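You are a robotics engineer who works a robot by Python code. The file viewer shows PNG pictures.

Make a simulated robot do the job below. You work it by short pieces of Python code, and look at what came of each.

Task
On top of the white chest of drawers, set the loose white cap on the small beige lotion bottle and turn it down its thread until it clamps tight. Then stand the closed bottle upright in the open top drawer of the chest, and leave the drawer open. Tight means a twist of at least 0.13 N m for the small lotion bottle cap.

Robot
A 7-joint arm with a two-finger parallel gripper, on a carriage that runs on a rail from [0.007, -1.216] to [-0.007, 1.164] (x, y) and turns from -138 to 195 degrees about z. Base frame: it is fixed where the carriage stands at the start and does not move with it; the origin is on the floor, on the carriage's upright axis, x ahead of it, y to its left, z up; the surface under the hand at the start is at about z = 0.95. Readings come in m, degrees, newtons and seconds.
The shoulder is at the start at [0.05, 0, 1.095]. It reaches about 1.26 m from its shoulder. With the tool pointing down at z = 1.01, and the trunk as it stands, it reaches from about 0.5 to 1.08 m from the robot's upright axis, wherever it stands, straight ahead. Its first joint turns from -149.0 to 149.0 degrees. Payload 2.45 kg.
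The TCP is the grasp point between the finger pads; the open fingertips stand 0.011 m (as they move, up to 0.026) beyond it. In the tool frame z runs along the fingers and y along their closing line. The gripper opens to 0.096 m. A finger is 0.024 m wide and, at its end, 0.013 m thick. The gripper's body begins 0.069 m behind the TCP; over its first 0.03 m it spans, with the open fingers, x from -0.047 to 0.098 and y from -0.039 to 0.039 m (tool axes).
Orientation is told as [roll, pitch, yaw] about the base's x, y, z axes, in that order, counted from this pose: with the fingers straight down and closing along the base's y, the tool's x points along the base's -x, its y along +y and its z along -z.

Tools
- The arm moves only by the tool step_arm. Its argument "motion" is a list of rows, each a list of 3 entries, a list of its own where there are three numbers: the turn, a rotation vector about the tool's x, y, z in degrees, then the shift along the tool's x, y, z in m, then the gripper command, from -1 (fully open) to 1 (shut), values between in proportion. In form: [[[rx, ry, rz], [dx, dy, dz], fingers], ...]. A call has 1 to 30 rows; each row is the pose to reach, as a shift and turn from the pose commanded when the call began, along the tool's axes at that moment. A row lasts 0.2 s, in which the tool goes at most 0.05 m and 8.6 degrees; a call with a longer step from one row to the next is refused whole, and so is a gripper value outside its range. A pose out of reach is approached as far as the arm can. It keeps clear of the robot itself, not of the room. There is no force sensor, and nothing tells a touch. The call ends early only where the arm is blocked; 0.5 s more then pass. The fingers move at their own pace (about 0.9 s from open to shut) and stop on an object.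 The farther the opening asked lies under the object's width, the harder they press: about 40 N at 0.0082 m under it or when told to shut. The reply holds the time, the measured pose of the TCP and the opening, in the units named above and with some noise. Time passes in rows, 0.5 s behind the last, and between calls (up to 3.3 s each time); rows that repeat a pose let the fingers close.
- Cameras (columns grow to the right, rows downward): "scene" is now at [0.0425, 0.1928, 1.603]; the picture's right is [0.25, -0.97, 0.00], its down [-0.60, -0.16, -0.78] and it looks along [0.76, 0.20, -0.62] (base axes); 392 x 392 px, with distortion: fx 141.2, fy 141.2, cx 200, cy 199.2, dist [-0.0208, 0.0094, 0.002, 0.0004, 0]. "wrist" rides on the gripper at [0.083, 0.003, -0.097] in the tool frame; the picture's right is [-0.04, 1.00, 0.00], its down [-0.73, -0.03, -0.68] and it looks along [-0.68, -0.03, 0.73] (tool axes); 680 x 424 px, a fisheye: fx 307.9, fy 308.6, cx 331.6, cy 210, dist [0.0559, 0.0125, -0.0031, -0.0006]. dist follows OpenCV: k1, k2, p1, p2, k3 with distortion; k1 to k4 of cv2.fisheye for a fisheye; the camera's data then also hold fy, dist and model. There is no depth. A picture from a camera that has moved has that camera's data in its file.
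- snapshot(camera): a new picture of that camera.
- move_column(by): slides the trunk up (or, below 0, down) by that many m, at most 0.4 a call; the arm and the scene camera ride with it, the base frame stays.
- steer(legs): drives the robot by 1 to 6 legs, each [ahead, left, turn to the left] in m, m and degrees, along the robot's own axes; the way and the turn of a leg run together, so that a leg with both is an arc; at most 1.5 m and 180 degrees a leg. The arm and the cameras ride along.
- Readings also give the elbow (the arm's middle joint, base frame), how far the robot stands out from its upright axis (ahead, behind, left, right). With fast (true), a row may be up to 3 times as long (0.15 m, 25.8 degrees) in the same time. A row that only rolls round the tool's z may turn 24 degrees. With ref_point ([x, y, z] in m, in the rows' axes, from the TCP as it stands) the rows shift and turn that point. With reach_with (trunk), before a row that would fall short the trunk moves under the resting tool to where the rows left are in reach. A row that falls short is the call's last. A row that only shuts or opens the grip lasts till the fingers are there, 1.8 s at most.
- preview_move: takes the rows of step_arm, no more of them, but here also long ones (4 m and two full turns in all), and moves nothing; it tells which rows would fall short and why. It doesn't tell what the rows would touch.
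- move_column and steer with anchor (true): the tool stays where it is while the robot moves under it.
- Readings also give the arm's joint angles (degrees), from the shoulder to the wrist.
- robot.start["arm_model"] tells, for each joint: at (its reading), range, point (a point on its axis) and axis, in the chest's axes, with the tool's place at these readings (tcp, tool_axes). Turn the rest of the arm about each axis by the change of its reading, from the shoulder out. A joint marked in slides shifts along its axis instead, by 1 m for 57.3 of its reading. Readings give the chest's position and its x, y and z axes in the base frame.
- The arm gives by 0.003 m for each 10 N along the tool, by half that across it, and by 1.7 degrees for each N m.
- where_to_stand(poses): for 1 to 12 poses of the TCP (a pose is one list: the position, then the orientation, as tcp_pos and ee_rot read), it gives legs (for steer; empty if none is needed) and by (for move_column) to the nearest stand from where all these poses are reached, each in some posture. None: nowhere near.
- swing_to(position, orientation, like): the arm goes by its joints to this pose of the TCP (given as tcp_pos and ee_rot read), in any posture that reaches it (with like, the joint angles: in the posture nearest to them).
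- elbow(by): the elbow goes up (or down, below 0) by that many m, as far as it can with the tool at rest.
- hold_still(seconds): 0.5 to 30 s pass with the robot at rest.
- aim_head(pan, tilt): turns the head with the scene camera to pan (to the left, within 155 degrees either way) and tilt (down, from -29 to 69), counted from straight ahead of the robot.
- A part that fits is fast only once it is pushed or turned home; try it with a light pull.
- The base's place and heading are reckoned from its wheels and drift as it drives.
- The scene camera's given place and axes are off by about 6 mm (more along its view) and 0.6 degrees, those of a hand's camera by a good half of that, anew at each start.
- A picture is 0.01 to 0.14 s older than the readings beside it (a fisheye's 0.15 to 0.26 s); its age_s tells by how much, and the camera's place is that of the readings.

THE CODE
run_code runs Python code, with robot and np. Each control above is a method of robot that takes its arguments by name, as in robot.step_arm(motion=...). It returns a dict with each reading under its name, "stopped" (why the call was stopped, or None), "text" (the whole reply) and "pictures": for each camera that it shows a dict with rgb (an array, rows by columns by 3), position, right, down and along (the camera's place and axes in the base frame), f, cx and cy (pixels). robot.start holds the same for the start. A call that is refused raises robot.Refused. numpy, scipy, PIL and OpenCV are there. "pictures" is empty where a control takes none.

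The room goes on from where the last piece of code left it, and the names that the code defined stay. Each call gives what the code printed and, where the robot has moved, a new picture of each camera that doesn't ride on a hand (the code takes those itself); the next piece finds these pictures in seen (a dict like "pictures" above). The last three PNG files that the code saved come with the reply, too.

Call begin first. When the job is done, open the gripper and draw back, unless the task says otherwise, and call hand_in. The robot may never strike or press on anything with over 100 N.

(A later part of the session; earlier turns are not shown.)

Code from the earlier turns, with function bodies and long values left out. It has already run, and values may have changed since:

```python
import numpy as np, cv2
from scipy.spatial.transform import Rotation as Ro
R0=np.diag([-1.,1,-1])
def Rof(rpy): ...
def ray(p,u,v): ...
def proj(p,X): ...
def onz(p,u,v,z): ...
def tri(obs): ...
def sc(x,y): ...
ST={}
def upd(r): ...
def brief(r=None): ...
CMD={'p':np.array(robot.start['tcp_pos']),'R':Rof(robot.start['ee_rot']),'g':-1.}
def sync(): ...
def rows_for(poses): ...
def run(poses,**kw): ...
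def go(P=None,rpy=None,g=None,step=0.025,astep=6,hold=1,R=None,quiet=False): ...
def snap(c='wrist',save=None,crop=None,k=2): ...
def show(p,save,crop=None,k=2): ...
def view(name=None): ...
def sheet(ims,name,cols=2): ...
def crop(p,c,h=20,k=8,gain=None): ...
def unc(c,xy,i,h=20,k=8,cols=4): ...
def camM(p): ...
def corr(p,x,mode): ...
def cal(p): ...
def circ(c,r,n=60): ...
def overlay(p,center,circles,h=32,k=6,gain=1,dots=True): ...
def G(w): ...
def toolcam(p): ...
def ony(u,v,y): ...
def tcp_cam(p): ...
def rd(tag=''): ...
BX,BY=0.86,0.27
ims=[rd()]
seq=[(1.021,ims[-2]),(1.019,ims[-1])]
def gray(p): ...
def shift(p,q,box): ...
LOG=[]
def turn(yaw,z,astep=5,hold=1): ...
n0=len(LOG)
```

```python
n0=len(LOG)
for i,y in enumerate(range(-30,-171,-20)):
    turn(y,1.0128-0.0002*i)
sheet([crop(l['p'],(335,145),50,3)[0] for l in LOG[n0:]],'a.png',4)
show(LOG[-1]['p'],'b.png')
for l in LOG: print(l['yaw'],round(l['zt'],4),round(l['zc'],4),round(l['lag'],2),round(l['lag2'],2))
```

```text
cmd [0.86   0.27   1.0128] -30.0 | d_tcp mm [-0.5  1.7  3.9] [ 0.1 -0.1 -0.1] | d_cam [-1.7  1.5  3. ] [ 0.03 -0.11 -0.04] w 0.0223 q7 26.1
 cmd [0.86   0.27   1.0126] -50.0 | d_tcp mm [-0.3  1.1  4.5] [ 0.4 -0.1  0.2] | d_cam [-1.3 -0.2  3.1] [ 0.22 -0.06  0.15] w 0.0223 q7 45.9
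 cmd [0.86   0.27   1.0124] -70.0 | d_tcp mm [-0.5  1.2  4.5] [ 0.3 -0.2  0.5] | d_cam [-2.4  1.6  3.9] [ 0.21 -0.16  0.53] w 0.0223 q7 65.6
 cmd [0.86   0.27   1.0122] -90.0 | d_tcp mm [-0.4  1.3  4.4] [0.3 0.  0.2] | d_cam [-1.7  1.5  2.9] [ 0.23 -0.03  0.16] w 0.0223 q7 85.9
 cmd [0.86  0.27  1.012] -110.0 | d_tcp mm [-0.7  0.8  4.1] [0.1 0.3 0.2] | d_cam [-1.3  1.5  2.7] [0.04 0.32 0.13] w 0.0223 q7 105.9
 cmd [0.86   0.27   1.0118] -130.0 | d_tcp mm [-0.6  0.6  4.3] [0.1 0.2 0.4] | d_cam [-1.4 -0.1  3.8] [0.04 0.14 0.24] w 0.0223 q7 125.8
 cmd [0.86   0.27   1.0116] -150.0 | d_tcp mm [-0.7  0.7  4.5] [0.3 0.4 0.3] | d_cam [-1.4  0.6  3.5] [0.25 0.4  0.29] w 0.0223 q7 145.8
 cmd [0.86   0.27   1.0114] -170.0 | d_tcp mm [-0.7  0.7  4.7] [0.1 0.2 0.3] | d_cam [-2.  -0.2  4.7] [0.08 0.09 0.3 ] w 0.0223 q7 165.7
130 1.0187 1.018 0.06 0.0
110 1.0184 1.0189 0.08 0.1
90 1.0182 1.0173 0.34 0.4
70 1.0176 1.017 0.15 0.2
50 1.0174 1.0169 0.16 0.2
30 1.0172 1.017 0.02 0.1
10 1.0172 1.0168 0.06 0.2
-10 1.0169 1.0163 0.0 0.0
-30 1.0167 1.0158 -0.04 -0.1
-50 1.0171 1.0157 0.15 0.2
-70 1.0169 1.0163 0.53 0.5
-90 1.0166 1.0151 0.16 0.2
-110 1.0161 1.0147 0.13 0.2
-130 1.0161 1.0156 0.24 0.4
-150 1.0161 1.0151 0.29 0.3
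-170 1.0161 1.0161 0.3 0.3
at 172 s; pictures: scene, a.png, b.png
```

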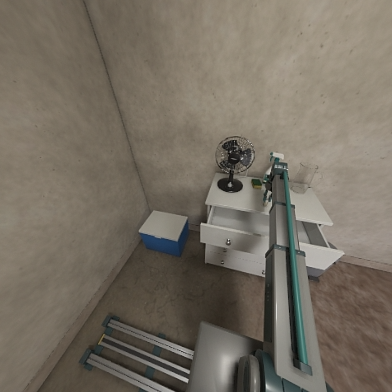

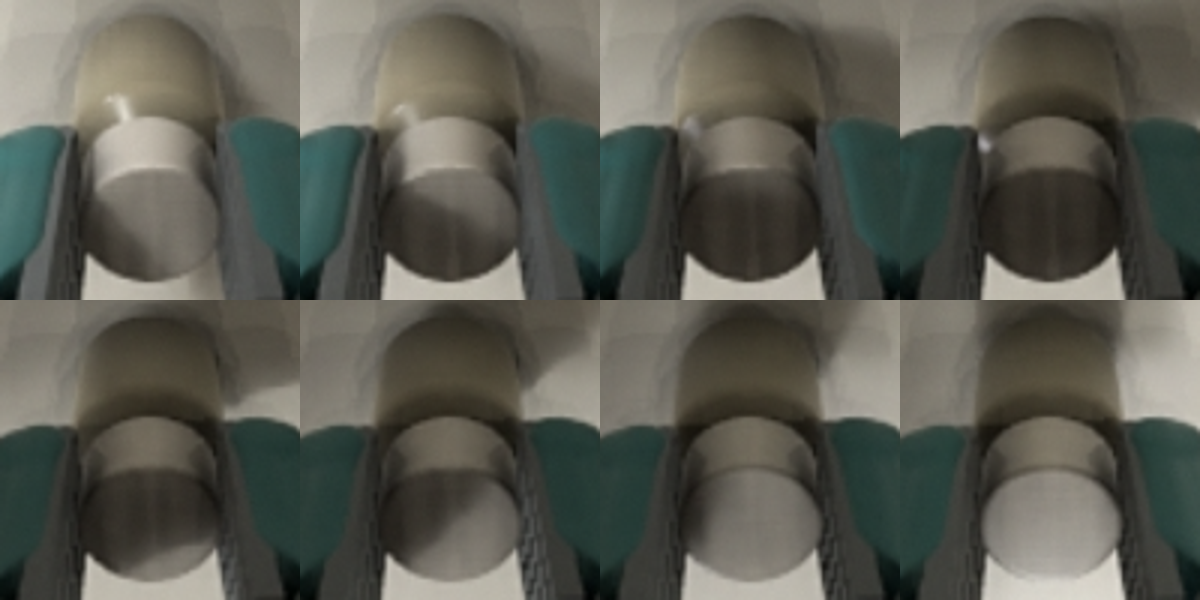

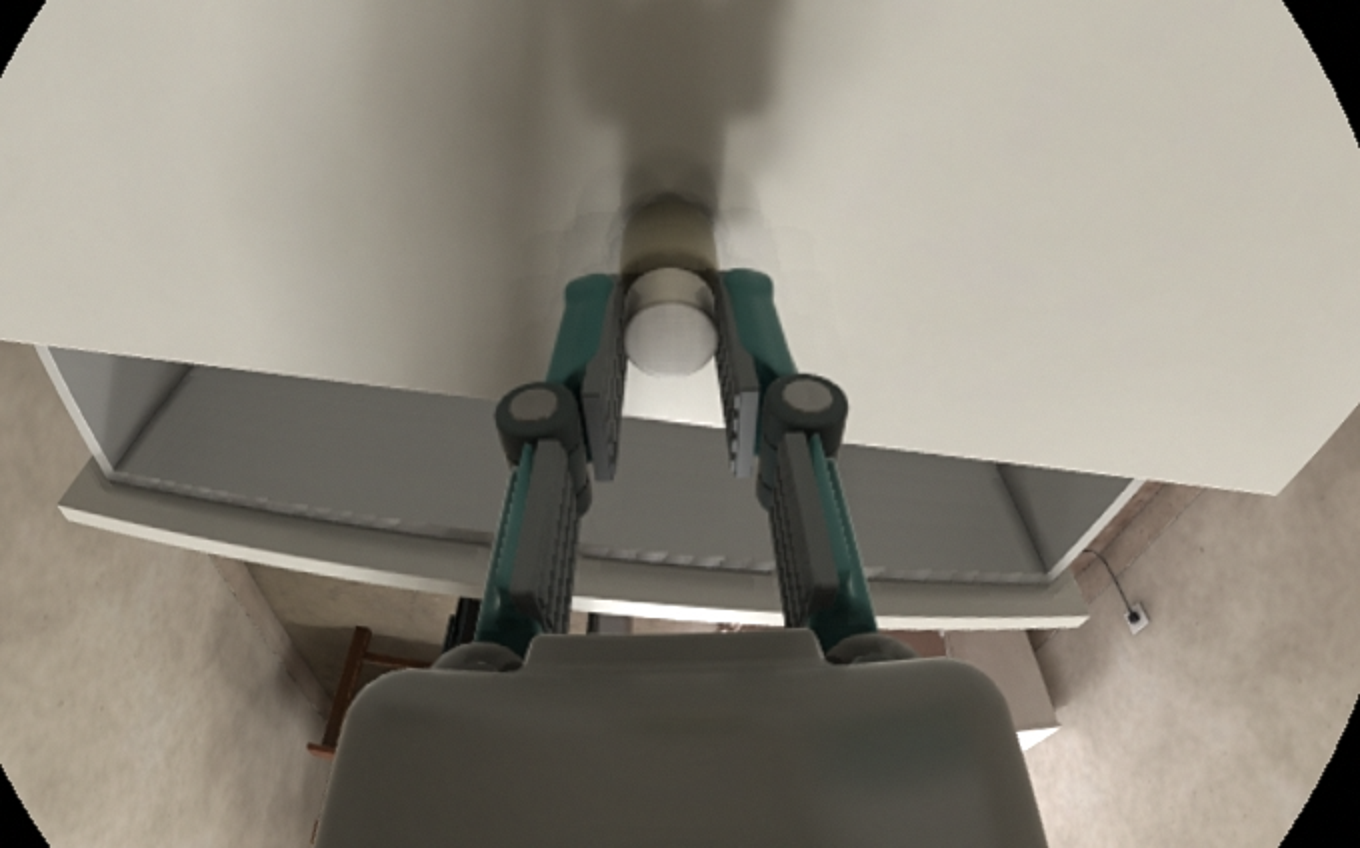

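```python
def far_mask(p,yaw=None):
    # pixels whose ray misses the chest/drawer and is not gripper
    H,W=p['rgb'].shape[:2]; m=np.zeros((H,W),np.uint8)
    for v in range(4,H,8):
        for u in range(4,W,8):
            if np.hypot(u-340,v-212)>345: continue
            if 140<u<540 and v>305: continue
            if 230<u<440 and v>80: continue
            o,d=ray(p,u,v)
            if d[2]<-0.02:
                X=o+d*(0.95-o[2])/d[2]
                if 0.55<X[0]<1.35 and -0.32<X[1]<0.70: continue
            m[v-4:v+4,u-4:u+4]=255
    return m
def relrot(p,q,m=None,verbose=False):
    m=far_mask(p) if m is None else m
    def prep(x):
        g=gray(x); g=cv2.GaussianBlur(g,(0,0),1.0); b=cv2.GaussianBlur(g,(0,0),8); return np.clip(128+600*(g-b)/(b+10),0,255).astype(np.uint8)
    a,b=prep(p),prep(q)
    pts=cv2.goodFeaturesToTrack(a,300,0.01,7,mask=cv2.erode(m,np.ones((15,15),np.uint8)))
    nx,st,er=cv2.calcOpticalFlowPyrLK(a,b,pts,None,winSize=(21,21),maxLevel=1,criteria=(3,50,0.001))
    ok=st[:,0]==1
    A=np.array([ray(p,*x)[1] for x in pts[ok,0].astype(float)]);B=np.array([ray(p,*x)[1] for x in nx[ok,0].astype(float)])
    w=np.ones(len(A))
    for it in range(8):
        Rr,_=Ro.align_vectors(A,B,weights=w); e=np.linalg.norm(Rr.apply(B)-A,axis=1); w=1/(1+(e/np.median(e))**4)
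    return np.round(Rr.as_rotvec(degrees=True),3),len(A),round(float(np.median(e))*308,2)
P0=rd('loaded'); upd(robot.hold_still(seconds=1.0)); P1=rd('1 s later'); print(relrot(P0,P1))
go([BX,BY,1.0145],hold=2,quiet=True);P2=rd('half'); print(relrot(P0,P2))
go([BX,BY,1.0162],hold=2,quiet=True);P3=rd('unloaded'); print(relrot(P0,P3))
go(g=G(0.026),hold=2,quiet=True);go(g=G(0.045),hold=2,quiet=True);P4=rd('open'); print(relrot(P0,P4))
show(P4,'a.png')
```

```text
loaded cmd [0.86   0.27   1.0114] -170.0 | d_tcp mm [-0.7  0.7  4.7] [0.1 0.2 0.3] | d_cam [-2.  -0.2  4.7] [0.08 0.09 0.3 ] w 0.0223 q7 165.7
1 s later cmd [0.86   0.27   1.0114] -170.0 | d_tcp mm [-0.6  0.8  4.7] [0.1 0.2 0.3] | d_cam [-0.9 -0.5  4.5] [0.1  0.14 0.2 ] w 0.0223 q7 165.9
(array([-0.076,  0.002, -1.776]), 218, 7.04)
half cmd [0.86   0.27   1.0145] -170.0 | d_tcp mm [-0.3  0.8  1.7] [0.1 0.  0.3] | d_cam [-0.6 -0.4  1.5] [0.07 0.03 0.19] w 0.0223 q7 165.9
(array([-0.062,  0.094, -1.609]), 219, 8.53)
unloaded cmd [0.86   0.27   1.0162] -170.0 | d_tcp mm [-0.5  0.8  0. ] [0.1 0.2 0.1] | d_cam [-0.7 -0.4 -0.1] [0.05 0.15 0.22] w 0.0223 q7 165.9
(array([-0.038, -0.003, -1.662]), 218, 8.11)
open cmd [0.86   0.27   1.0162] -170.0 | d_tcp mm [ 0.2  1.7 -0.1] [0.1 0.2 0.1] | d_cam [-0.7  1.3 -1.9] [-0.02  0.12  0.13] w 0.0453 q7 165.9
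(array([-0.006, -0.047, -1.754]), 219, 6.91)
at 177 s; pictures: scene, a.png
```

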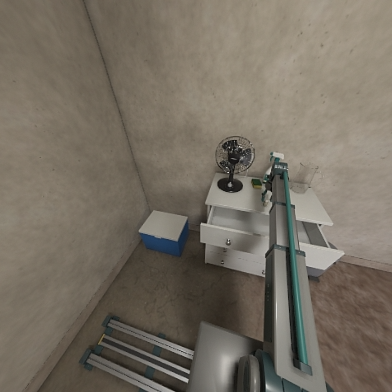

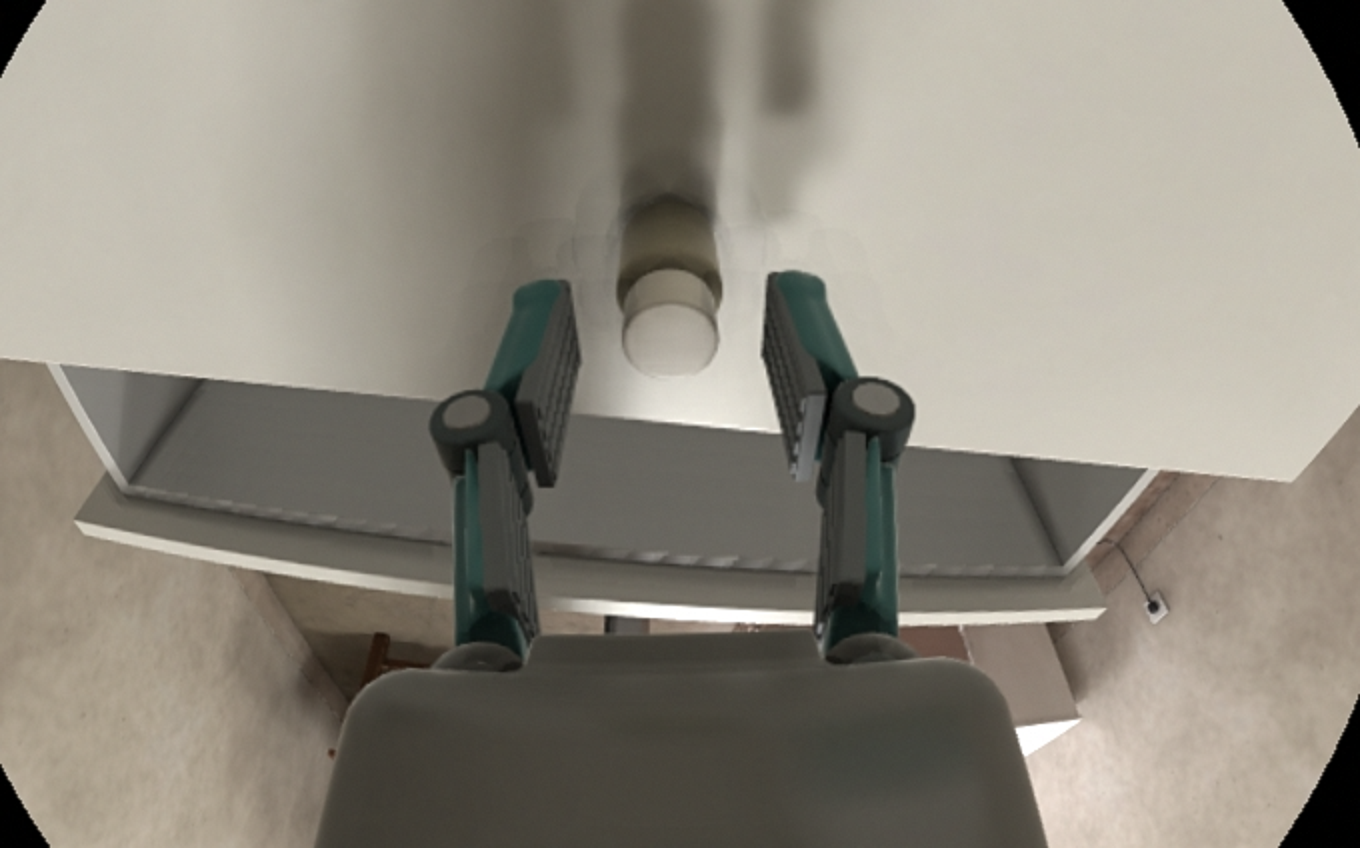

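```python
m=far_mask(P1)
for n,q in dict(half=P2,unl=P3,open=P4).items(): print(n,relrot(P1,q,m))
upd(robot.hold_still(seconds=1.0)); P5=rd('later'); print(relrot(P1,P5,m))
```

```text
half (array([ 0.011,  0.125, -0.009]), 225, 0.07)
unl (array([0.039, 0.026, 0.003]), 225, 0.06)
open (array([ 0.05 , -0.026,  0.022]), 225, 0.07)
later cmd [0.86   0.27   1.0162] -170.0 | d_tcp mm [ 0.2  1.7 -0.2] [0.1 0.2 0.1] | d_cam [-0.7  1.3 -1.9] [-0.02  0.12  0.13] w 0.0453 q7 165.9
(array([ 0.051, -0.026,  0.018]), 225, 0.07)
at 178 s; pictures: scene
```

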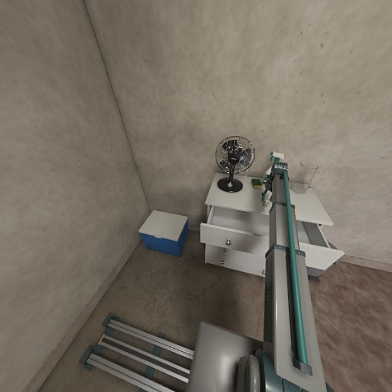

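```python
def sweep(y0,y1,z,dy=8,astep=4,hold=2,verbose=False):
    out=[]
    for y in np.arange(y0-dy,y1-0.1,-dy) if y1<y0 else np.arange(y0+dy,y1+0.1,dy):
        r=go([BX,BY,z],[0,0,float(y)],astep=astep,hold=hold,quiet=True)
        p=snap();t,e=tcp_cam(p);q=r['joint angles']
        out.append(dict(yaw=y,p=p,zt=ST['p'][2],zc=t[2],lag=(e[2]-y+180)%360-180,lag2=(ST['rpy'][2]-y+180)%360-180,lag3=(-q[6]-q[0]-y),w=r['grip_width'],rp=ST['rpy'][:2].copy(),xy=ST['p'][:2].copy()))
        if r['stopped']: break
    L=np.array([[o['lag'],o['lag2'],o['lag3']] for o in out])
    print('lag',np.round(L.mean(1),2),'mean',L.mean(0),'se',L.mean(1).std()/np.sqrt(len(L)))
    print('z',np.round([o['zt'] for o in out],4),'zc mean',np.mean([o['zc'] for o in out]),'w',out[-1]['w'])
    return out
go([BX,BY,1.0162],[0,0,68],astep=8,hold=1,quiet=True)
go([BX,BY,1.0162],[0,0,60],astep=4,hold=2,quiet=True)
BASE=sweep(60,-60,1.0162)
sheet([crop(o['p'],(335,135),45,4,gain=1)[0] for o in BASE[4:12]],'a.png',4)
```

```text
lag [  11.3    19.29   27.28   34.87   42.77   50.8    58.83 -173.17 -165.17 -157.27 -149.26 -141.75 -133.75 -125.73 -117.75] mean [  -5.1939   -5.24   -173.3067] se 23.66423697098311
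z [1.0161 1.0158 1.0158 1.0158 1.0157 1.0162 1.0151 1.0163 1.0163 1.0151 1.016  1.0162 1.0162 1.0153 1.016 ] zc mean 1.0152780506509056 w 0.0453
at 186 s; pictures: scene, a.png
```

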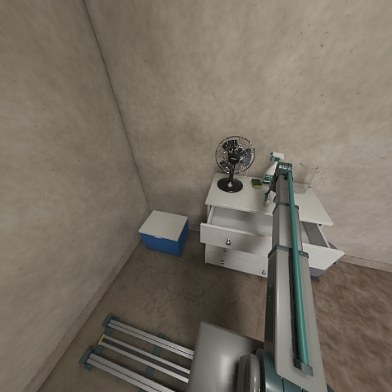

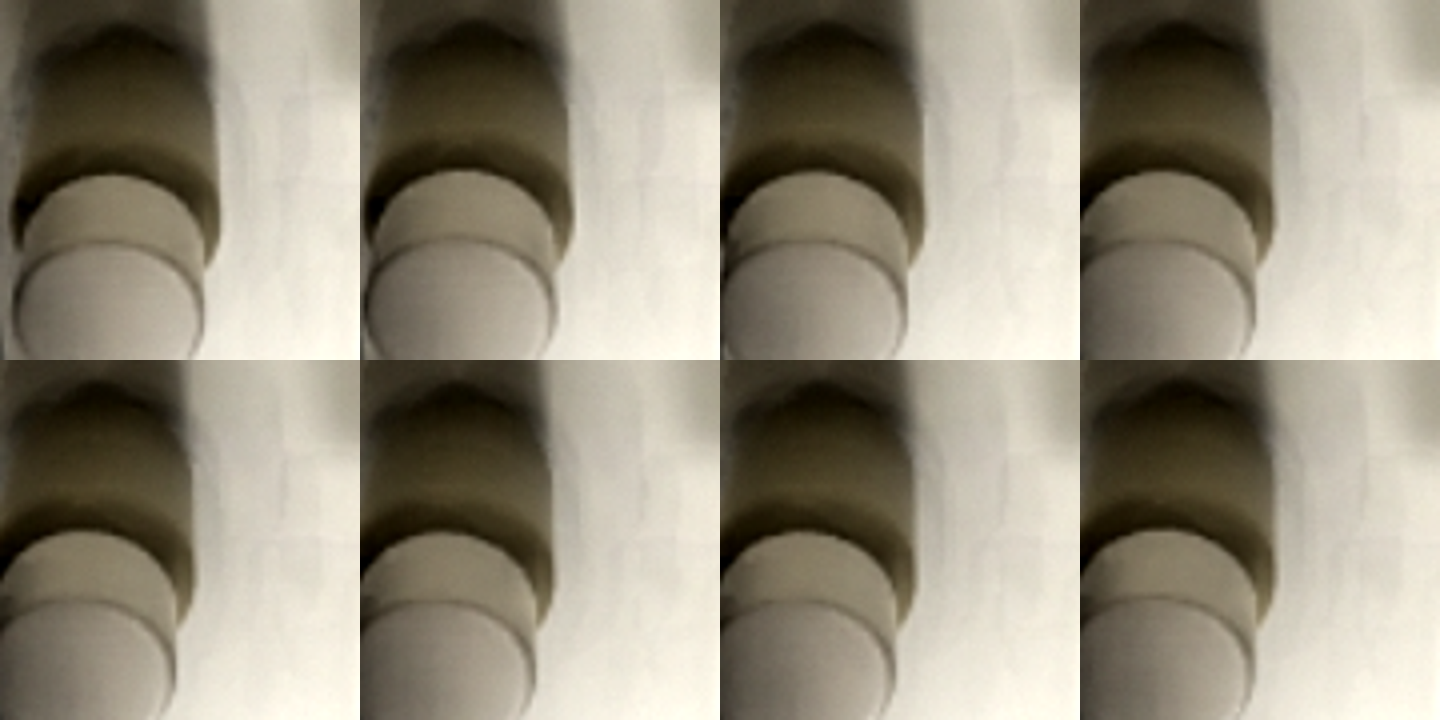

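```python
print(ST['r']['text'])
r=upd(robot.hold_still(seconds=1.0));print(r['text'])
p=snap(save='a.png');print(tcp_cam(p))
for o in BASE: print(o['yaw'],o['xy'],o['rp'],round(o['lag2']+o['yaw'],1))
```

```text
clock: 186.5
tcp_pos: [0.8587, 0.2512, 1.016]
ee_rot: [-1.0, 0.0, -177.7]
grip_width: 0.0453
joint angles: [5.5, 99.6, 10.5, 10.5, 1.0, -99.7, 172.3]
elbow: [0.7635, 0.2573, 1.2155]
out of reach, approached as far as the arm can: row 1 (row 1: joint 7 at its end (1 is at the shoulder); short by 0.001 m and 4.0 degrees)
joints allow a turn about the tool's z of: [0.0, -340.0]
trunk travel left (down, up): [-0.6, 0.11]
robot x, y, heading: [0.0036, 0.3294, 0.0]
stands out: [0.968, 0.219, 1.049, 1.752]
chest position: [-0.0016, 0.3251, 1.0948]
chest axes: [[1.0, 0.0001, 0.0], [-0.0001, 1.0, 0.0], [0.0, 0.0, 1.0]]
head pan, tilt: [14.6, 38.6]
clock: 187.5
tcp_pos: [0.8587, 0.2512, 1.0159]
ee_rot: [-0.9, 0.0, -177.7]
grip_width: 0.0453
joint angles: [5.5, 99.6, 10.5, 10.5, 0.9, -99.7, 172.3]
elbow: [0.7635, 0.2573, 1.2155]
trunk travel left (down, up): [-0.6, 0.11]
robot x, y, heading: [0.0036, 0.3294, 0.0]
stands out: [0.968, 0.219, 1.049, 1.752]
chest position: [-0.0016, 0.3251, 1.0948]
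chest axes: [[1.0, 0.0001, 0.0], [-0.0001, 1.0, 0.0], [0.0, 0.0, 1.0]]
head pan, tilt: [14.6, 38.6]
(array([0.8574, 0.251 , 1.0149]), array([  -1.0151,   -0.0362, -177.7334]))
52.0 [0.8593 0.2655] [-0.4  0.1] 183.3
44.0 [0.8592 0.2641] [-0.4  0.1] 183.3
36.0 [0.8605 0.2623] [-0.4  0.1] 183.3
28.0 [0.8606 0.2622] [-0.4  0. ] 182.9
20.0 [0.8596 0.2624] [-0.4  0. ] 182.8
12.0 [0.8595 0.2605] [-0.4  0. ] 182.8
4.0 [0.8596 0.2593] [-0.4  0. ] 182.8
-4.0 [0.8595 0.2584] [-0.4  0. ] -177.2
-12.0 [0.8596 0.2586] [-0.4  0. ] -177.2
-20.0 [0.8585 0.257 ] [-0.9  0. ] -177.3
-28.0 [0.8582 0.2564] [-0.9  0. ] -177.3
-36.0 [0.8591 0.2547] [-0.9  0. ] -177.7
-44.0 [0.8591 0.2546] [-1.  0.] -177.7
-52.0 [0.8581 0.2532] [-1.  0.] -177.7
-60.0 [0.8587 0.2512] [-1.  0.] -177.7
at 187 s; pictures: scene, a.png
```

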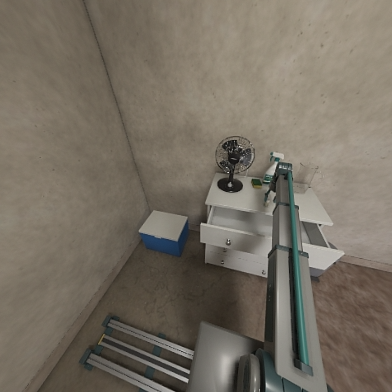

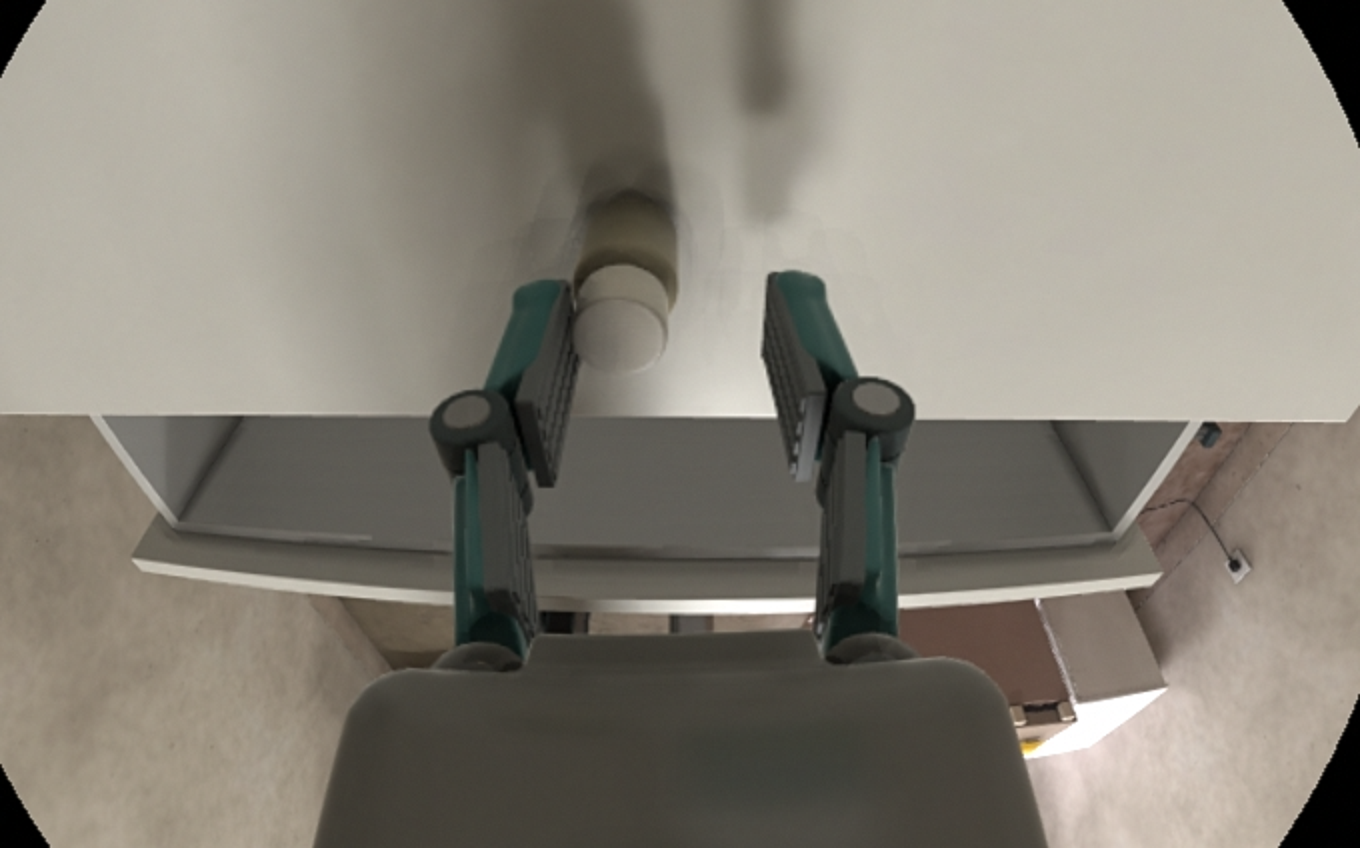

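```python
CMD['p']=np.array([0.858,0.2511,1.0155]);CMD['R']=Rof([-0.95,0,-177.7])
def run(poses,**kw):
    r=upd(robot.step_arm(motion=rows_for(poses),**kw))
    CMD['p'],CMD['R'],CMD['g']=np.array(poses[-1][0]),poses[-1][1],poses[-1][2]
    if r['stopped'] or 'out of reach' in r['text'] or 'short' in r['text']:
        print(r['text']); sync(); raise RuntimeError('row fell short')
    return r
def eul(R): return Ro.from_matrix(R@R0.T).as_euler('xyz',degrees=True)
def go(P=None,rpy=None,g=None,step=0.025,astep=6,hold=1,quiet=False):
    P=CMD['p'].copy() if P is None else np.array(P,float)
    e0=eul(CMD['R']); e1=e0 if rpy is None else np.array(rpy,float)
    g=CMD['g'] if g is None else g
    n=int(max(1,np.ceil(np.linalg.norm(P-CMD['p'])/step),np.ceil(np.linalg.norm(e1-e0)/astep-1e-6)))
    p0=CMD['p'].copy()
    poses=[(p0+(P-p0)*i/n,Rof(e0+(e1-e0)*i/n),g) for i in range(1,n+1)]+[(P,Rof(e1),g)]*hold
    for i in range(0,len(poses),18): r=run(poses[i:i+18])
    if not quiet: brief(r)
    return r
go([0.858,0.261,1.0155],[-0.95,0,-172],step=0.004,hold=3);A=rd()
go([0.858,0.261,1.05],[0,0,-165],step=0.012,hold=3);B=rd()
sheet([crop(p,(335,145),70,3)[0] for p in (A,B)],'a.png',2)
```

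```text
t 188.7 tcp [0.8588, 0.2613, 1.0145] rot [-0.9, 0.0, -172.0] w 0.0453 q [4.8, 99.5, 10.4, 10.4, 0.9, -99.7, 167.3] stop None
 cmd [0.858  0.261  1.0155] -172.0 | d_tcp mm [ 0.8  0.3 -1. ] [0.1 0.  0. ] | d_cam [-0.4 -0.5 -0.2] [ 0.03 -0.08  0.02] w 0.0453 q7 167.3
t 190.0 tcp [0.8585, 0.2603, 1.0496] rot [0.0, 0.1, -165.2] w 0.0453 q [4.6, 101.9, 10.6, 10.6, 0.0, -101.8, 160.6] stop None
 cmd [0.858 0.261 1.05 ] -165.0 | d_tcp mm [ 0.5 -0.7 -0.4] [ 0.   0.1 -0.2] | d_cam [ 0.6  0.4 -1.2] [ 0.03  0.   -0.12] w 0.0453 q7 160.6
at 190 s; pictures: scene, a.png
```

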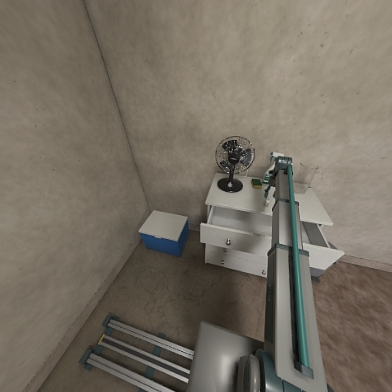

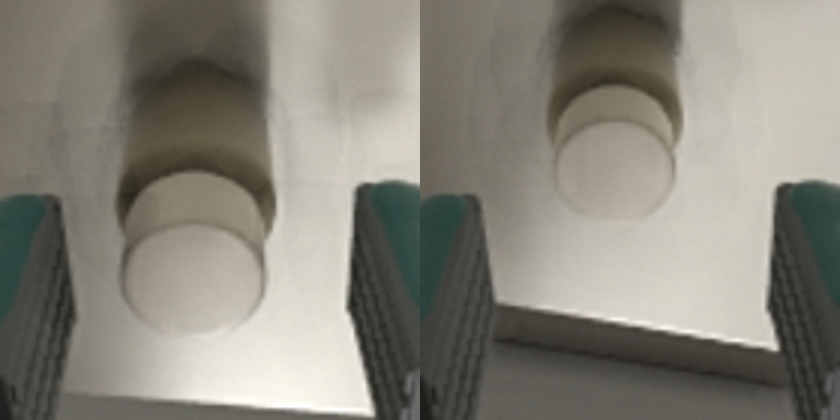

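```python
BX,BY=0.860,0.2635
go([BX,BY,1.05],[0,0,68],astep=8,hold=1,quiet=True);rd()
go([BX,BY,1.05],[0,0,60],astep=4,hold=2,quiet=True)
BASE=sweep(60,-60,1.05,hold=3)
go([BX,BY,1.05],[0,0,0],astep=8,hold=3,quiet=True);A=rd()
go([BX,BY,1.05],[0,0,90],astep=8,hold=3,quiet=True);B=rd()
sheet([crop(p,(335,120),45,5)[0] for p in (BASE[-1]['p'],A,B)],'a.png',3)
```

```text
cmd [0.86   0.2635 1.05  ] 68.0 | d_tcp mm [-0.8 -0.4 -1.1] [-0.1 -0.2  0.1] | d_cam [-0.  -0.6 -1.2] [-0.09 -0.12 -0.04] w 0.0453 q7 -72.4
lag [-0.02 -0.32  0.09 -0.11 -0.24  0.07 -0.09 -0.22 -0.23 -0.28 -0.37 -0.07 -0.3  -0.29 -0.08] mean [-0.1787 -0.1467 -0.1667] se 0.03588479440336383
z [1.0496 1.0509 1.0493 1.0493 1.0508 1.0494 1.0497 1.0493 1.0494 1.0499 1.0495 1.0495 1.0495 1.0494 1.0496] zc mean 1.0493175339862424 w 0.0453
 cmd [0.86   0.2635 1.05  ] 0.0 | d_tcp mm [ 0.8 -0.5 -0.5] [ 0.2 -0.1 -0.3] | d_cam [-1.  -1.2 -0.3] [ 0.27 -0.11 -0.34] w 0.0453 q7 -4.1
 cmd [0.86   0.2635 1.05  ] 90.0 | d_tcp mm [0.4 0.1 0.1] [-0.1 -0.2 -0.1] | d_cam [-0.5  0.7 -0.2] [-0.1  -0.17 -0.08] w 0.0453 q7 -94.4
at 220 s; pictures: scene, a.png
```

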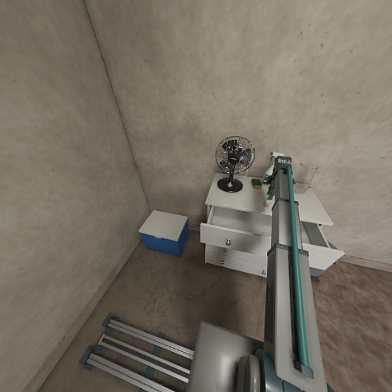

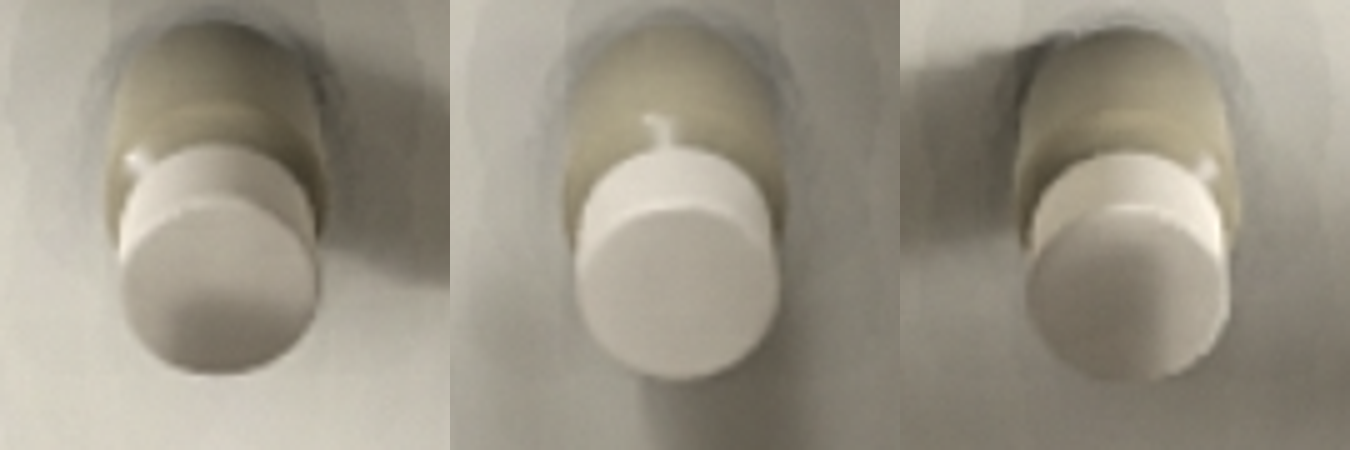

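```python
go([BX,BY,1.05],[0,0,68],hold=1,quiet=True)
go([BX,BY,1.0165],step=0.008,hold=3,quiet=True);A=rd('open')
go(g=G(0.030),hold=2,quiet=True);go(g=G(0.025),hold=2,quiet=True);go(g=G(0.019),hold=2,quiet=True);go(g=1,hold=4,quiet=True);B=rd('gripped')
PS=[A,B]
for z in [1.013,1.010,1.0075,1.0055]:
    go([BX,BY,z],step=0.0015,hold=3,quiet=True);PS.append(rd())
sheet([crop(p,(335,145),50,4)[0] for p in PS],'a.png',3)
for p in PS[2:]: print(shift(B,p,(312,128,358,195)),shift(B,p,(305,90,365,125)))
```

```text
open cmd [0.86   0.2635 1.0165] 68.0 | d_tcp mm [ 0.2 -1.   0.1] [ 0.   0.  -0.3] | d_cam [-0.1 -0.3  0.5] [-0.13 -0.16 -0.18] w 0.0453 q7 -72.1
gripped cmd [0.86   0.2635 1.0165] 68.0 | d_tcp mm [ 0.2 -1.   0.2] [ 0.   0.  -0.3] | d_cam [-0.1 -0.3  0.5] [-0.13 -0.16 -0.18] w 0.0224 q7 -72.1
 cmd [0.86   0.2635 1.013 ] 68.0 | d_tcp mm [-0.1 -0.9  3.5] [-0.1 -0.1 -0.2] | d_cam [-1.8 -0.3  2.8] [-0.21 -0.18 -0.3 ] w 0.0224 q7 -72.1
 cmd [0.86   0.2635 1.01  ] 68.0 | d_tcp mm [ 0.  -0.8  6.4] [-0.1  0.  -0.3] | d_cam [-1.7 -0.2  5.8] [-0.2  -0.12 -0.31] w 0.0224 q7 -72.1
 cmd [0.86   0.2635 1.0075] 68.0 | d_tcp mm [-0.1 -0.7  8.8] [-0.3  0.  -0.4] | d_cam [-1.7 -0.1  8.2] [-0.25 -0.12 -0.32] w 0.0224 q7 -72.1
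 cmd [0.86   0.2635 1.0055] 68.0 | d_tcp mm [-0.1 -0.6 10.8] [-0.4 -0.1 -0.3] | d_cam [-1.7 -0.  10.1] [-0.33 -0.13 -0.31] w 0.0224 q7 -72.1
[-0.12  0.05] [-0.06  0.05]
[-0.07  0.05] [0.   0.05]
[-0.03  0.04] [0.   0.04]
[-0.07  0.05] [0.02 0.05]
at 232 s; pictures: scene, a.png
```

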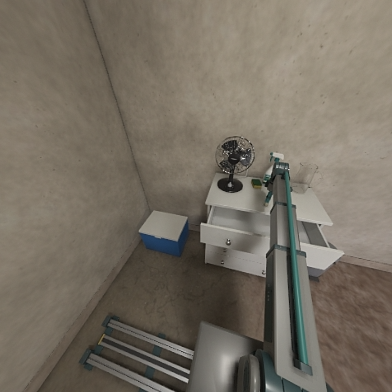

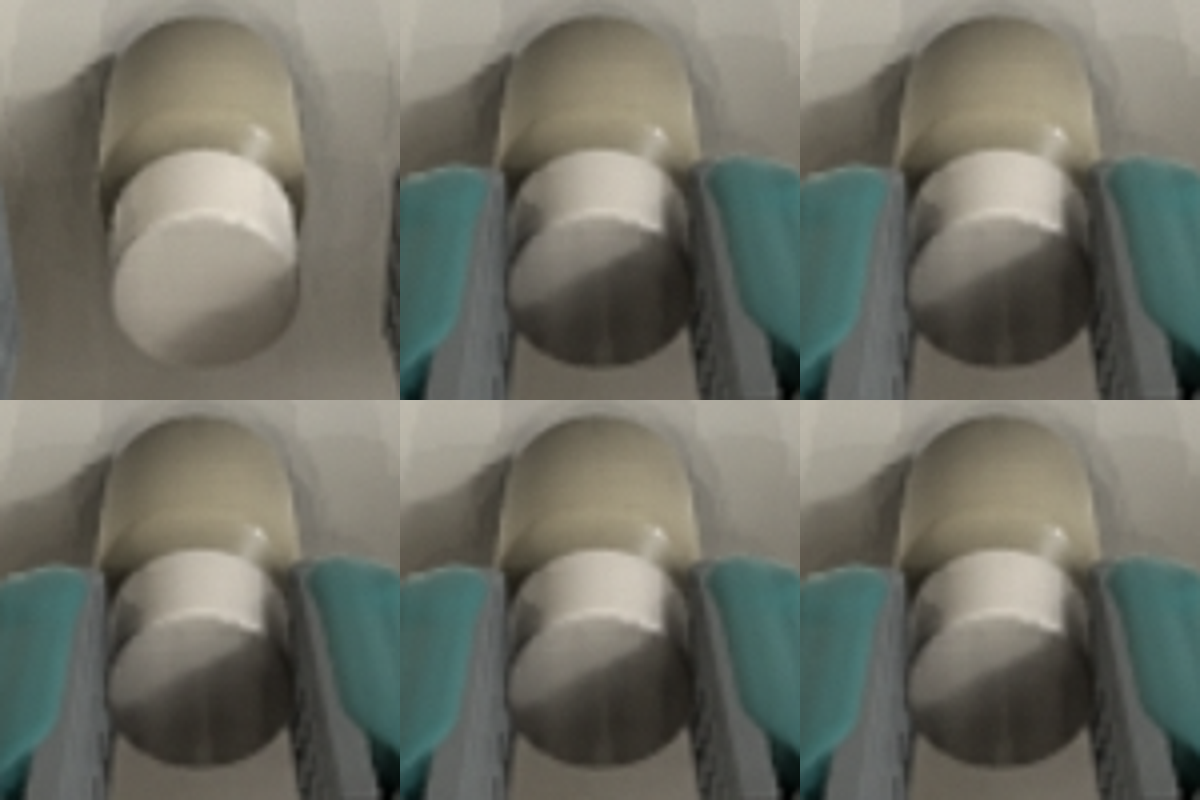

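```python
T1=sweep(68,36,1.0055,hold=3)
sheet([crop(o['p'],(335,145),50,3)[0] for o in T1],'a.png',4)
for o in T1: print(o['yaw'],o['xy'],o['rp'],shift(PS[-1],o['p'],(312,128,358,195)))
```

```text
lag [-0.21  0.09 -0.    0.09] mean [-0.0191  0.      0.    ] se 0.060918101538777365
z [1.0162 1.0162 1.0161 1.0161] zc mean 1.0158282645040717 w 0.0224
60.0 [0.86   0.2628] [-0.2 -0.2] [0.05 0.38]
52.0 [0.8597 0.2627] [-0.5 -0.1] [0.14 0.54]
44.0 [0.8597 0.2637] [-0.3 -0.3] [0.04 0.42]
36.0 [0.8596 0.2638] [-0.4 -0.6] [-0.1   0.15]
at 237 s; pictures: scene, a.png
```

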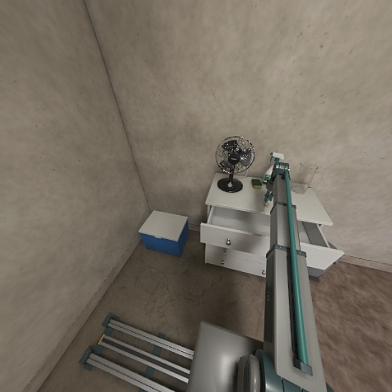

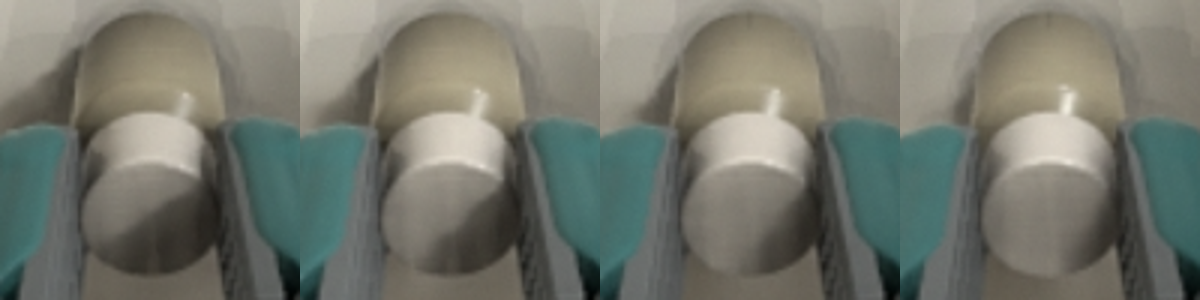

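```python
T2=sweep(36,-60,1.0055,hold=3)
sheet([crop(o['p'],(335,145),50,3)[0] for o in T2],'a.png',4)
for o in T2: print(o['yaw'],o['xy'],o['rp'],shift(PS[-1],o['p'],(312,128,358,195)))
```

```text
lag [ 0.31 -0.11  0.14  0.16 -0.15  0.02  0.09 -0.06  0.04  0.23 -0.02  0.19] mean [0.0523 0.075  0.0833] se 0.03927319908850968
z [1.0161 1.0161 1.0161 1.0161 1.0161 1.0162 1.0162 1.0162 1.0162 1.0171 1.0171 1.0154] zc mean 1.0159757067709776 w 0.0224
28.0 [0.8593 0.2637] [-0.1 -0.2] [ 0.08 -0.23]
20.0 [0.8595 0.2639] [-0.2 -0.2] [-0.83 -0.45]
12.0 [0.8596 0.2633] [-0.1 -0.5] [-1.7  -0.41]
4.0 [0.8598 0.2634] [ 0.2 -0.5] [-2.2  -0.42]
-4.0 [0.8602 0.2633] [-0.1 -0.4] [-2.8  -1.03]
-12.0 [0.8609 0.2627] [ 0.  -0.2] [-3.28 -1.81]
-20.0 [0.8608 0.2627] [ 0.  -0.4] [-3.74 -2.24]
-28.0 [0.8606 0.2627] [ 0.2 -0.4] [-4.68 -2.77]
-36.0 [0.8604 0.2625] [ 0.2 -0.1] [-5.44 -3.47]
-44.0 [0.8595 0.264 ] [ 0.2 -0.2] [-6.2  -4.51]
-52.0 [0.8594 0.2645] [ 0.2 -0.5] [-7.65 -6.17]
-60.0 [0.8596 0.2633] [ 0.1 -0.1] [-8.58 -7.42]
at 250 s; pictures: scene, a.png
```

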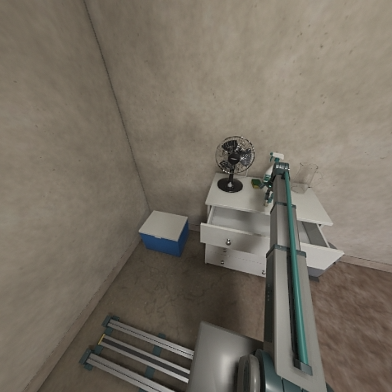

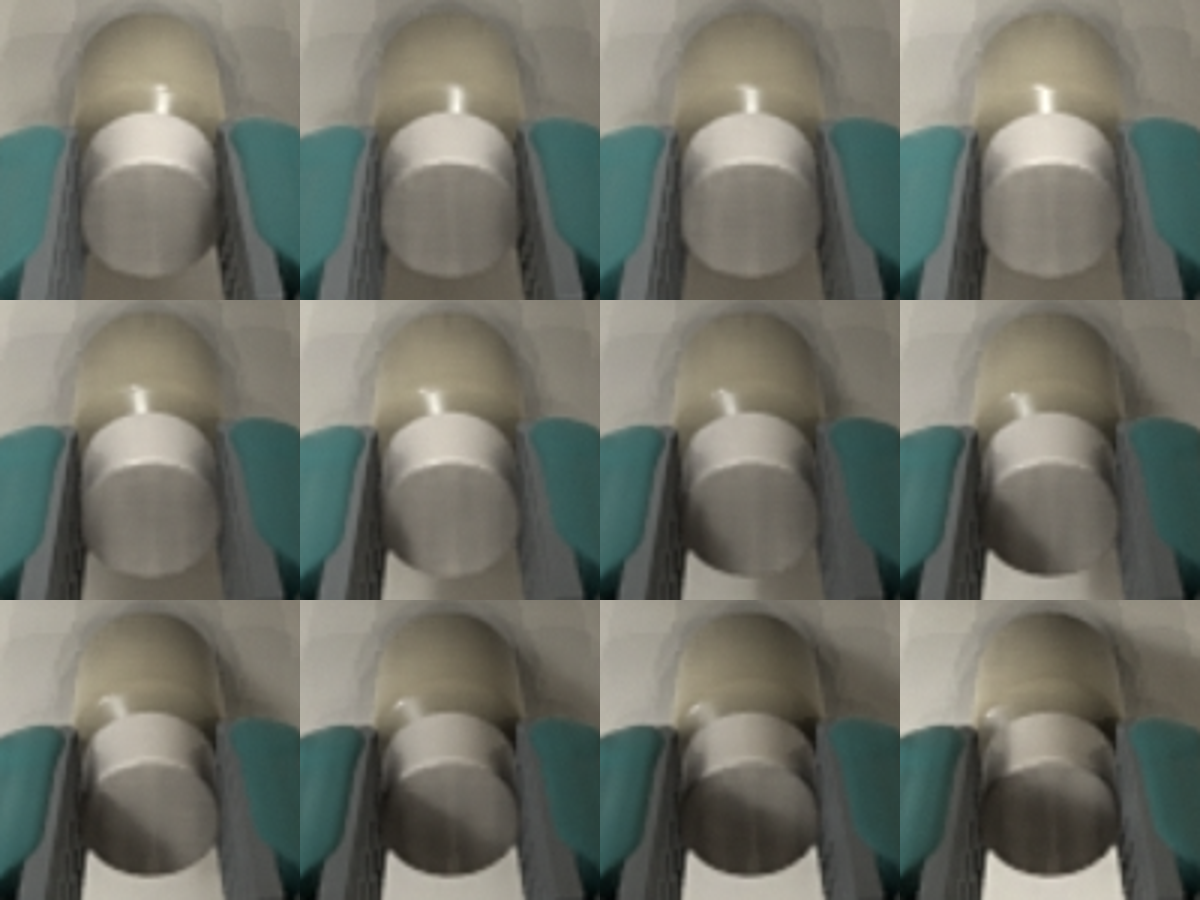

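```python
upd(robot.hold_still(seconds=0.5));Q0=rd()
PS=[Q0]
for z in [1.0035,1.0015,0.9997]:
    go([BX,BY,z],step=0.001,hold=3,quiet=True);PS.append(rd()); s=shift(Q0,PS[-1],(312,128,358,195)); print(s)
    if s is None or np.abs(s).max()>0.8: break
sheet([crop(p,(335,145),50,3)[0] for p in PS],'a.png',4)
```

```text
cmd [0.86   0.2635 1.0055] -60.0 | d_tcp mm [-0.4 -0.2  9.9] [ 0.1 -0.2  0. ] | d_cam [-1.2  0.8 10.1] [ 0.12 -0.13  0.08] w 0.0224 q7 55.5
 cmd [0.86   0.2635 1.0035] -60.0 | d_tcp mm [-0.5 -0.2 11.8] [ 0.1 -0.3  0. ] | d_cam [-1.2  0.9 12.1] [ 0.13 -0.16  0.04] w 0.0224 q7 55.6
[-0.01  0.01]
 cmd [0.86   0.2635 1.0015] -60.0 | d_tcp mm [-0.6 -0.1 13.8] [ 0.2 -0.3  0. ] | d_cam [-1.3  1.  14. ] [ 0.18 -0.2   0.03] w 0.0224 q7 55.6
[0.01 0.03]
 cmd [0.86   0.2635 0.9997] -60.0 | d_tcp mm [-0.7  0.  15.5] [ 0.3 -0.3  0.1] | d_cam [-1.5  1.  15.8] [ 0.24 -0.23  0.03] w 0.0224 q7 55.6
[0.01 0.01]
at 254 s; pictures: scene, a.png
```

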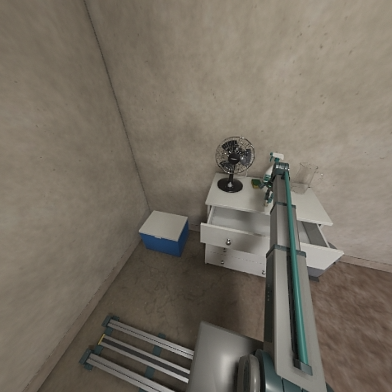

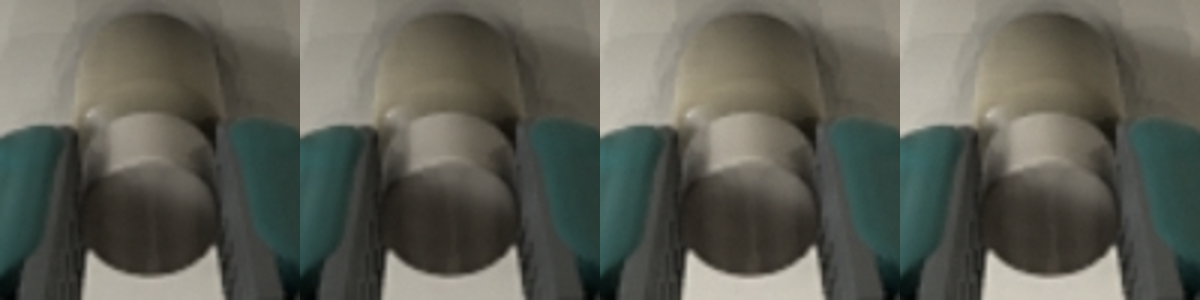

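```python
T3=sweep(-60,-84,0.9997,hold=3)
sheet([crop(o['p'],(335,145),50,4)[0] for o in T3],'a.png',3)
for o in T3: print(o['yaw'],o['xy'],o['rp'])
```

```text
lag [-0.06  0.12  0.07] mean [0.0296 0.0333 0.0667] se 0.04363112955313209
z [1.0152 1.0151 1.0152] zc mean 1.0162390308944633 w 0.0224
-68.0 [0.8599 0.264 ] [ 0.6 -0.1]
-76.0 [0.8598 0.2635] [0.6 0. ]
-84.0 [0.8598 0.2635] [ 0.6 -0.1]
at 257 s; pictures: scene, a.png
```

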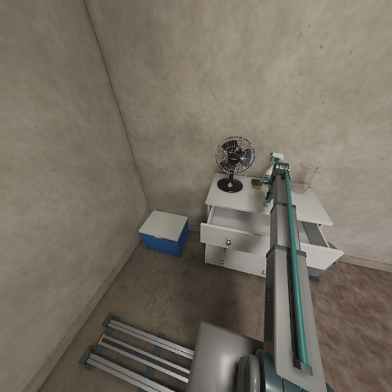

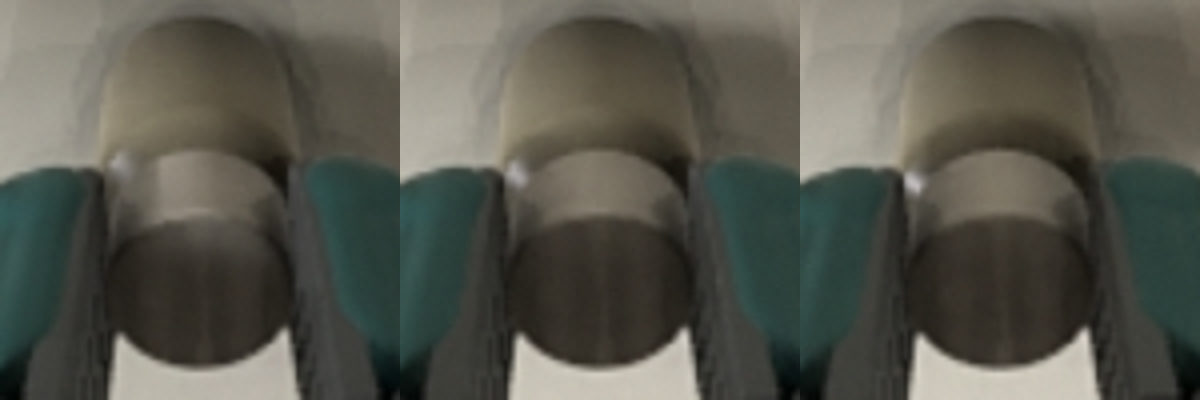

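```python
T4=sweep(-84,-156,0.9997,hold=3)
sheet([crop(o['p'],(335,145),50,3)[0] for o in T4],'a.png',5)
for o in T4: print(o['yaw'],o['xy'],o['rp'])
upd(robot.hold_still(seconds=0.5));Q0=rd('loaded');m=far_mask(Q0)
print(relrot(T4[-1]['p'],Q0,m))
for z in [1.004,1.008,1.012,1.0145,1.0163]:
    go([BX,BY,z],step=0.002,hold=3,quiet=True);q=rd(); print(relrot(Q0,q,m))
```

```text
lag [0.06 0.04 0.26 0.   0.21 0.12 0.   0.31 0.11] mean [0.1247 0.1222 0.1222] se 0.03492248486533062
z [1.016  1.016  1.016  1.0159 1.0165 1.0164 1.0164 1.0154 1.0154] zc mean 1.0158602241122878 w 0.0224
-92.0 [0.8598 0.2626] [0.5 0. ]
-100.0 [0.8594 0.2627] [0.6 0.1]
-108.0 [0.8595 0.2628] [0.2 0.1]
-116.0 [0.8594 0.2629] [0.1 0.2]
-124.0 [0.8581 0.2644] [0.5 0.4]
-132.0 [0.8582 0.2647] [0.5 0.5]
-140.0 [0.8585 0.2645] [0.5 0.5]
-148.0 [0.8593 0.2631] [0.2 0.5]
-156.0 [0.8588 0.2632] [0.2 0.6]
loaded cmd [0.86   0.2635 0.9997] -156.0 | d_tcp mm [-1.2 -0.3 15.7] [ 0.1  0.7 -0.1] | d_cam [-1.9  0.5 15.9] [ 0.1   0.63 -0.11] w 0.0224 q7 151.7
(array([ 0.   , -0.032, -0.229]), 69, 0.1)
 cmd [0.86   0.2635 1.004 ] -156.0 | d_tcp mm [-0.9 -0.4 11.5] [ 0.   0.4 -0.1] | d_cam [-2.4 -1.3 10.7] [ 0.05  0.47 -0.14] w 0.0224 q7 151.7
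(array([ 0.022,  0.262, -0.072]), 79, 0.1)
 cmd [0.86   0.2635 1.008 ] -156.0 | d_tcp mm [-1.  -0.2  7.5] [ 0.2  0.4 -0.2] | d_cam [-2.5 -1.1  6.7] [ 0.18  0.45 -0.16] w 0.0224 q7 151.8
(array([-0.121,  0.272, -0.109]), 79, 0.1)
 cmd [0.86   0.2635 1.012 ] -156.0 | d_tcp mm [-0.4 -0.4  3.8] [-0.1  0.1 -0.1] | d_cam [-0.2 -0.1  3.9] [-0.05  0.06 -0.15] w 0.0224 q7 151.7
(array([-0.033,  0.62 , -0.1  ]), 79, 0.13)
 cmd [0.86   0.2635 1.0145] -156.0 | d_tcp mm [-0.5 -0.3  1.3] [ 0.   0.2 -0.2] | d_cam [-0.3 -0.1  1.4] [ 0.07  0.15 -0.16] w 0.0224 q7 151.8
(array([-0.096,  0.488, -0.118]), 79, 0.13)
 cmd [0.86   0.2635 1.0163] -156.0 | d_tcp mm [-0.5 -0.3 -0.5] [ 0.   0.2 -0.1] | d_cam [-0.3  0.  -0.4] [ 0.08  0.13 -0.15] w 0.0224 q7 151.7
(array([-0.108,  0.504, -0.107]), 79, 0.1)
at 274 s; pictures: scene, a.png
```

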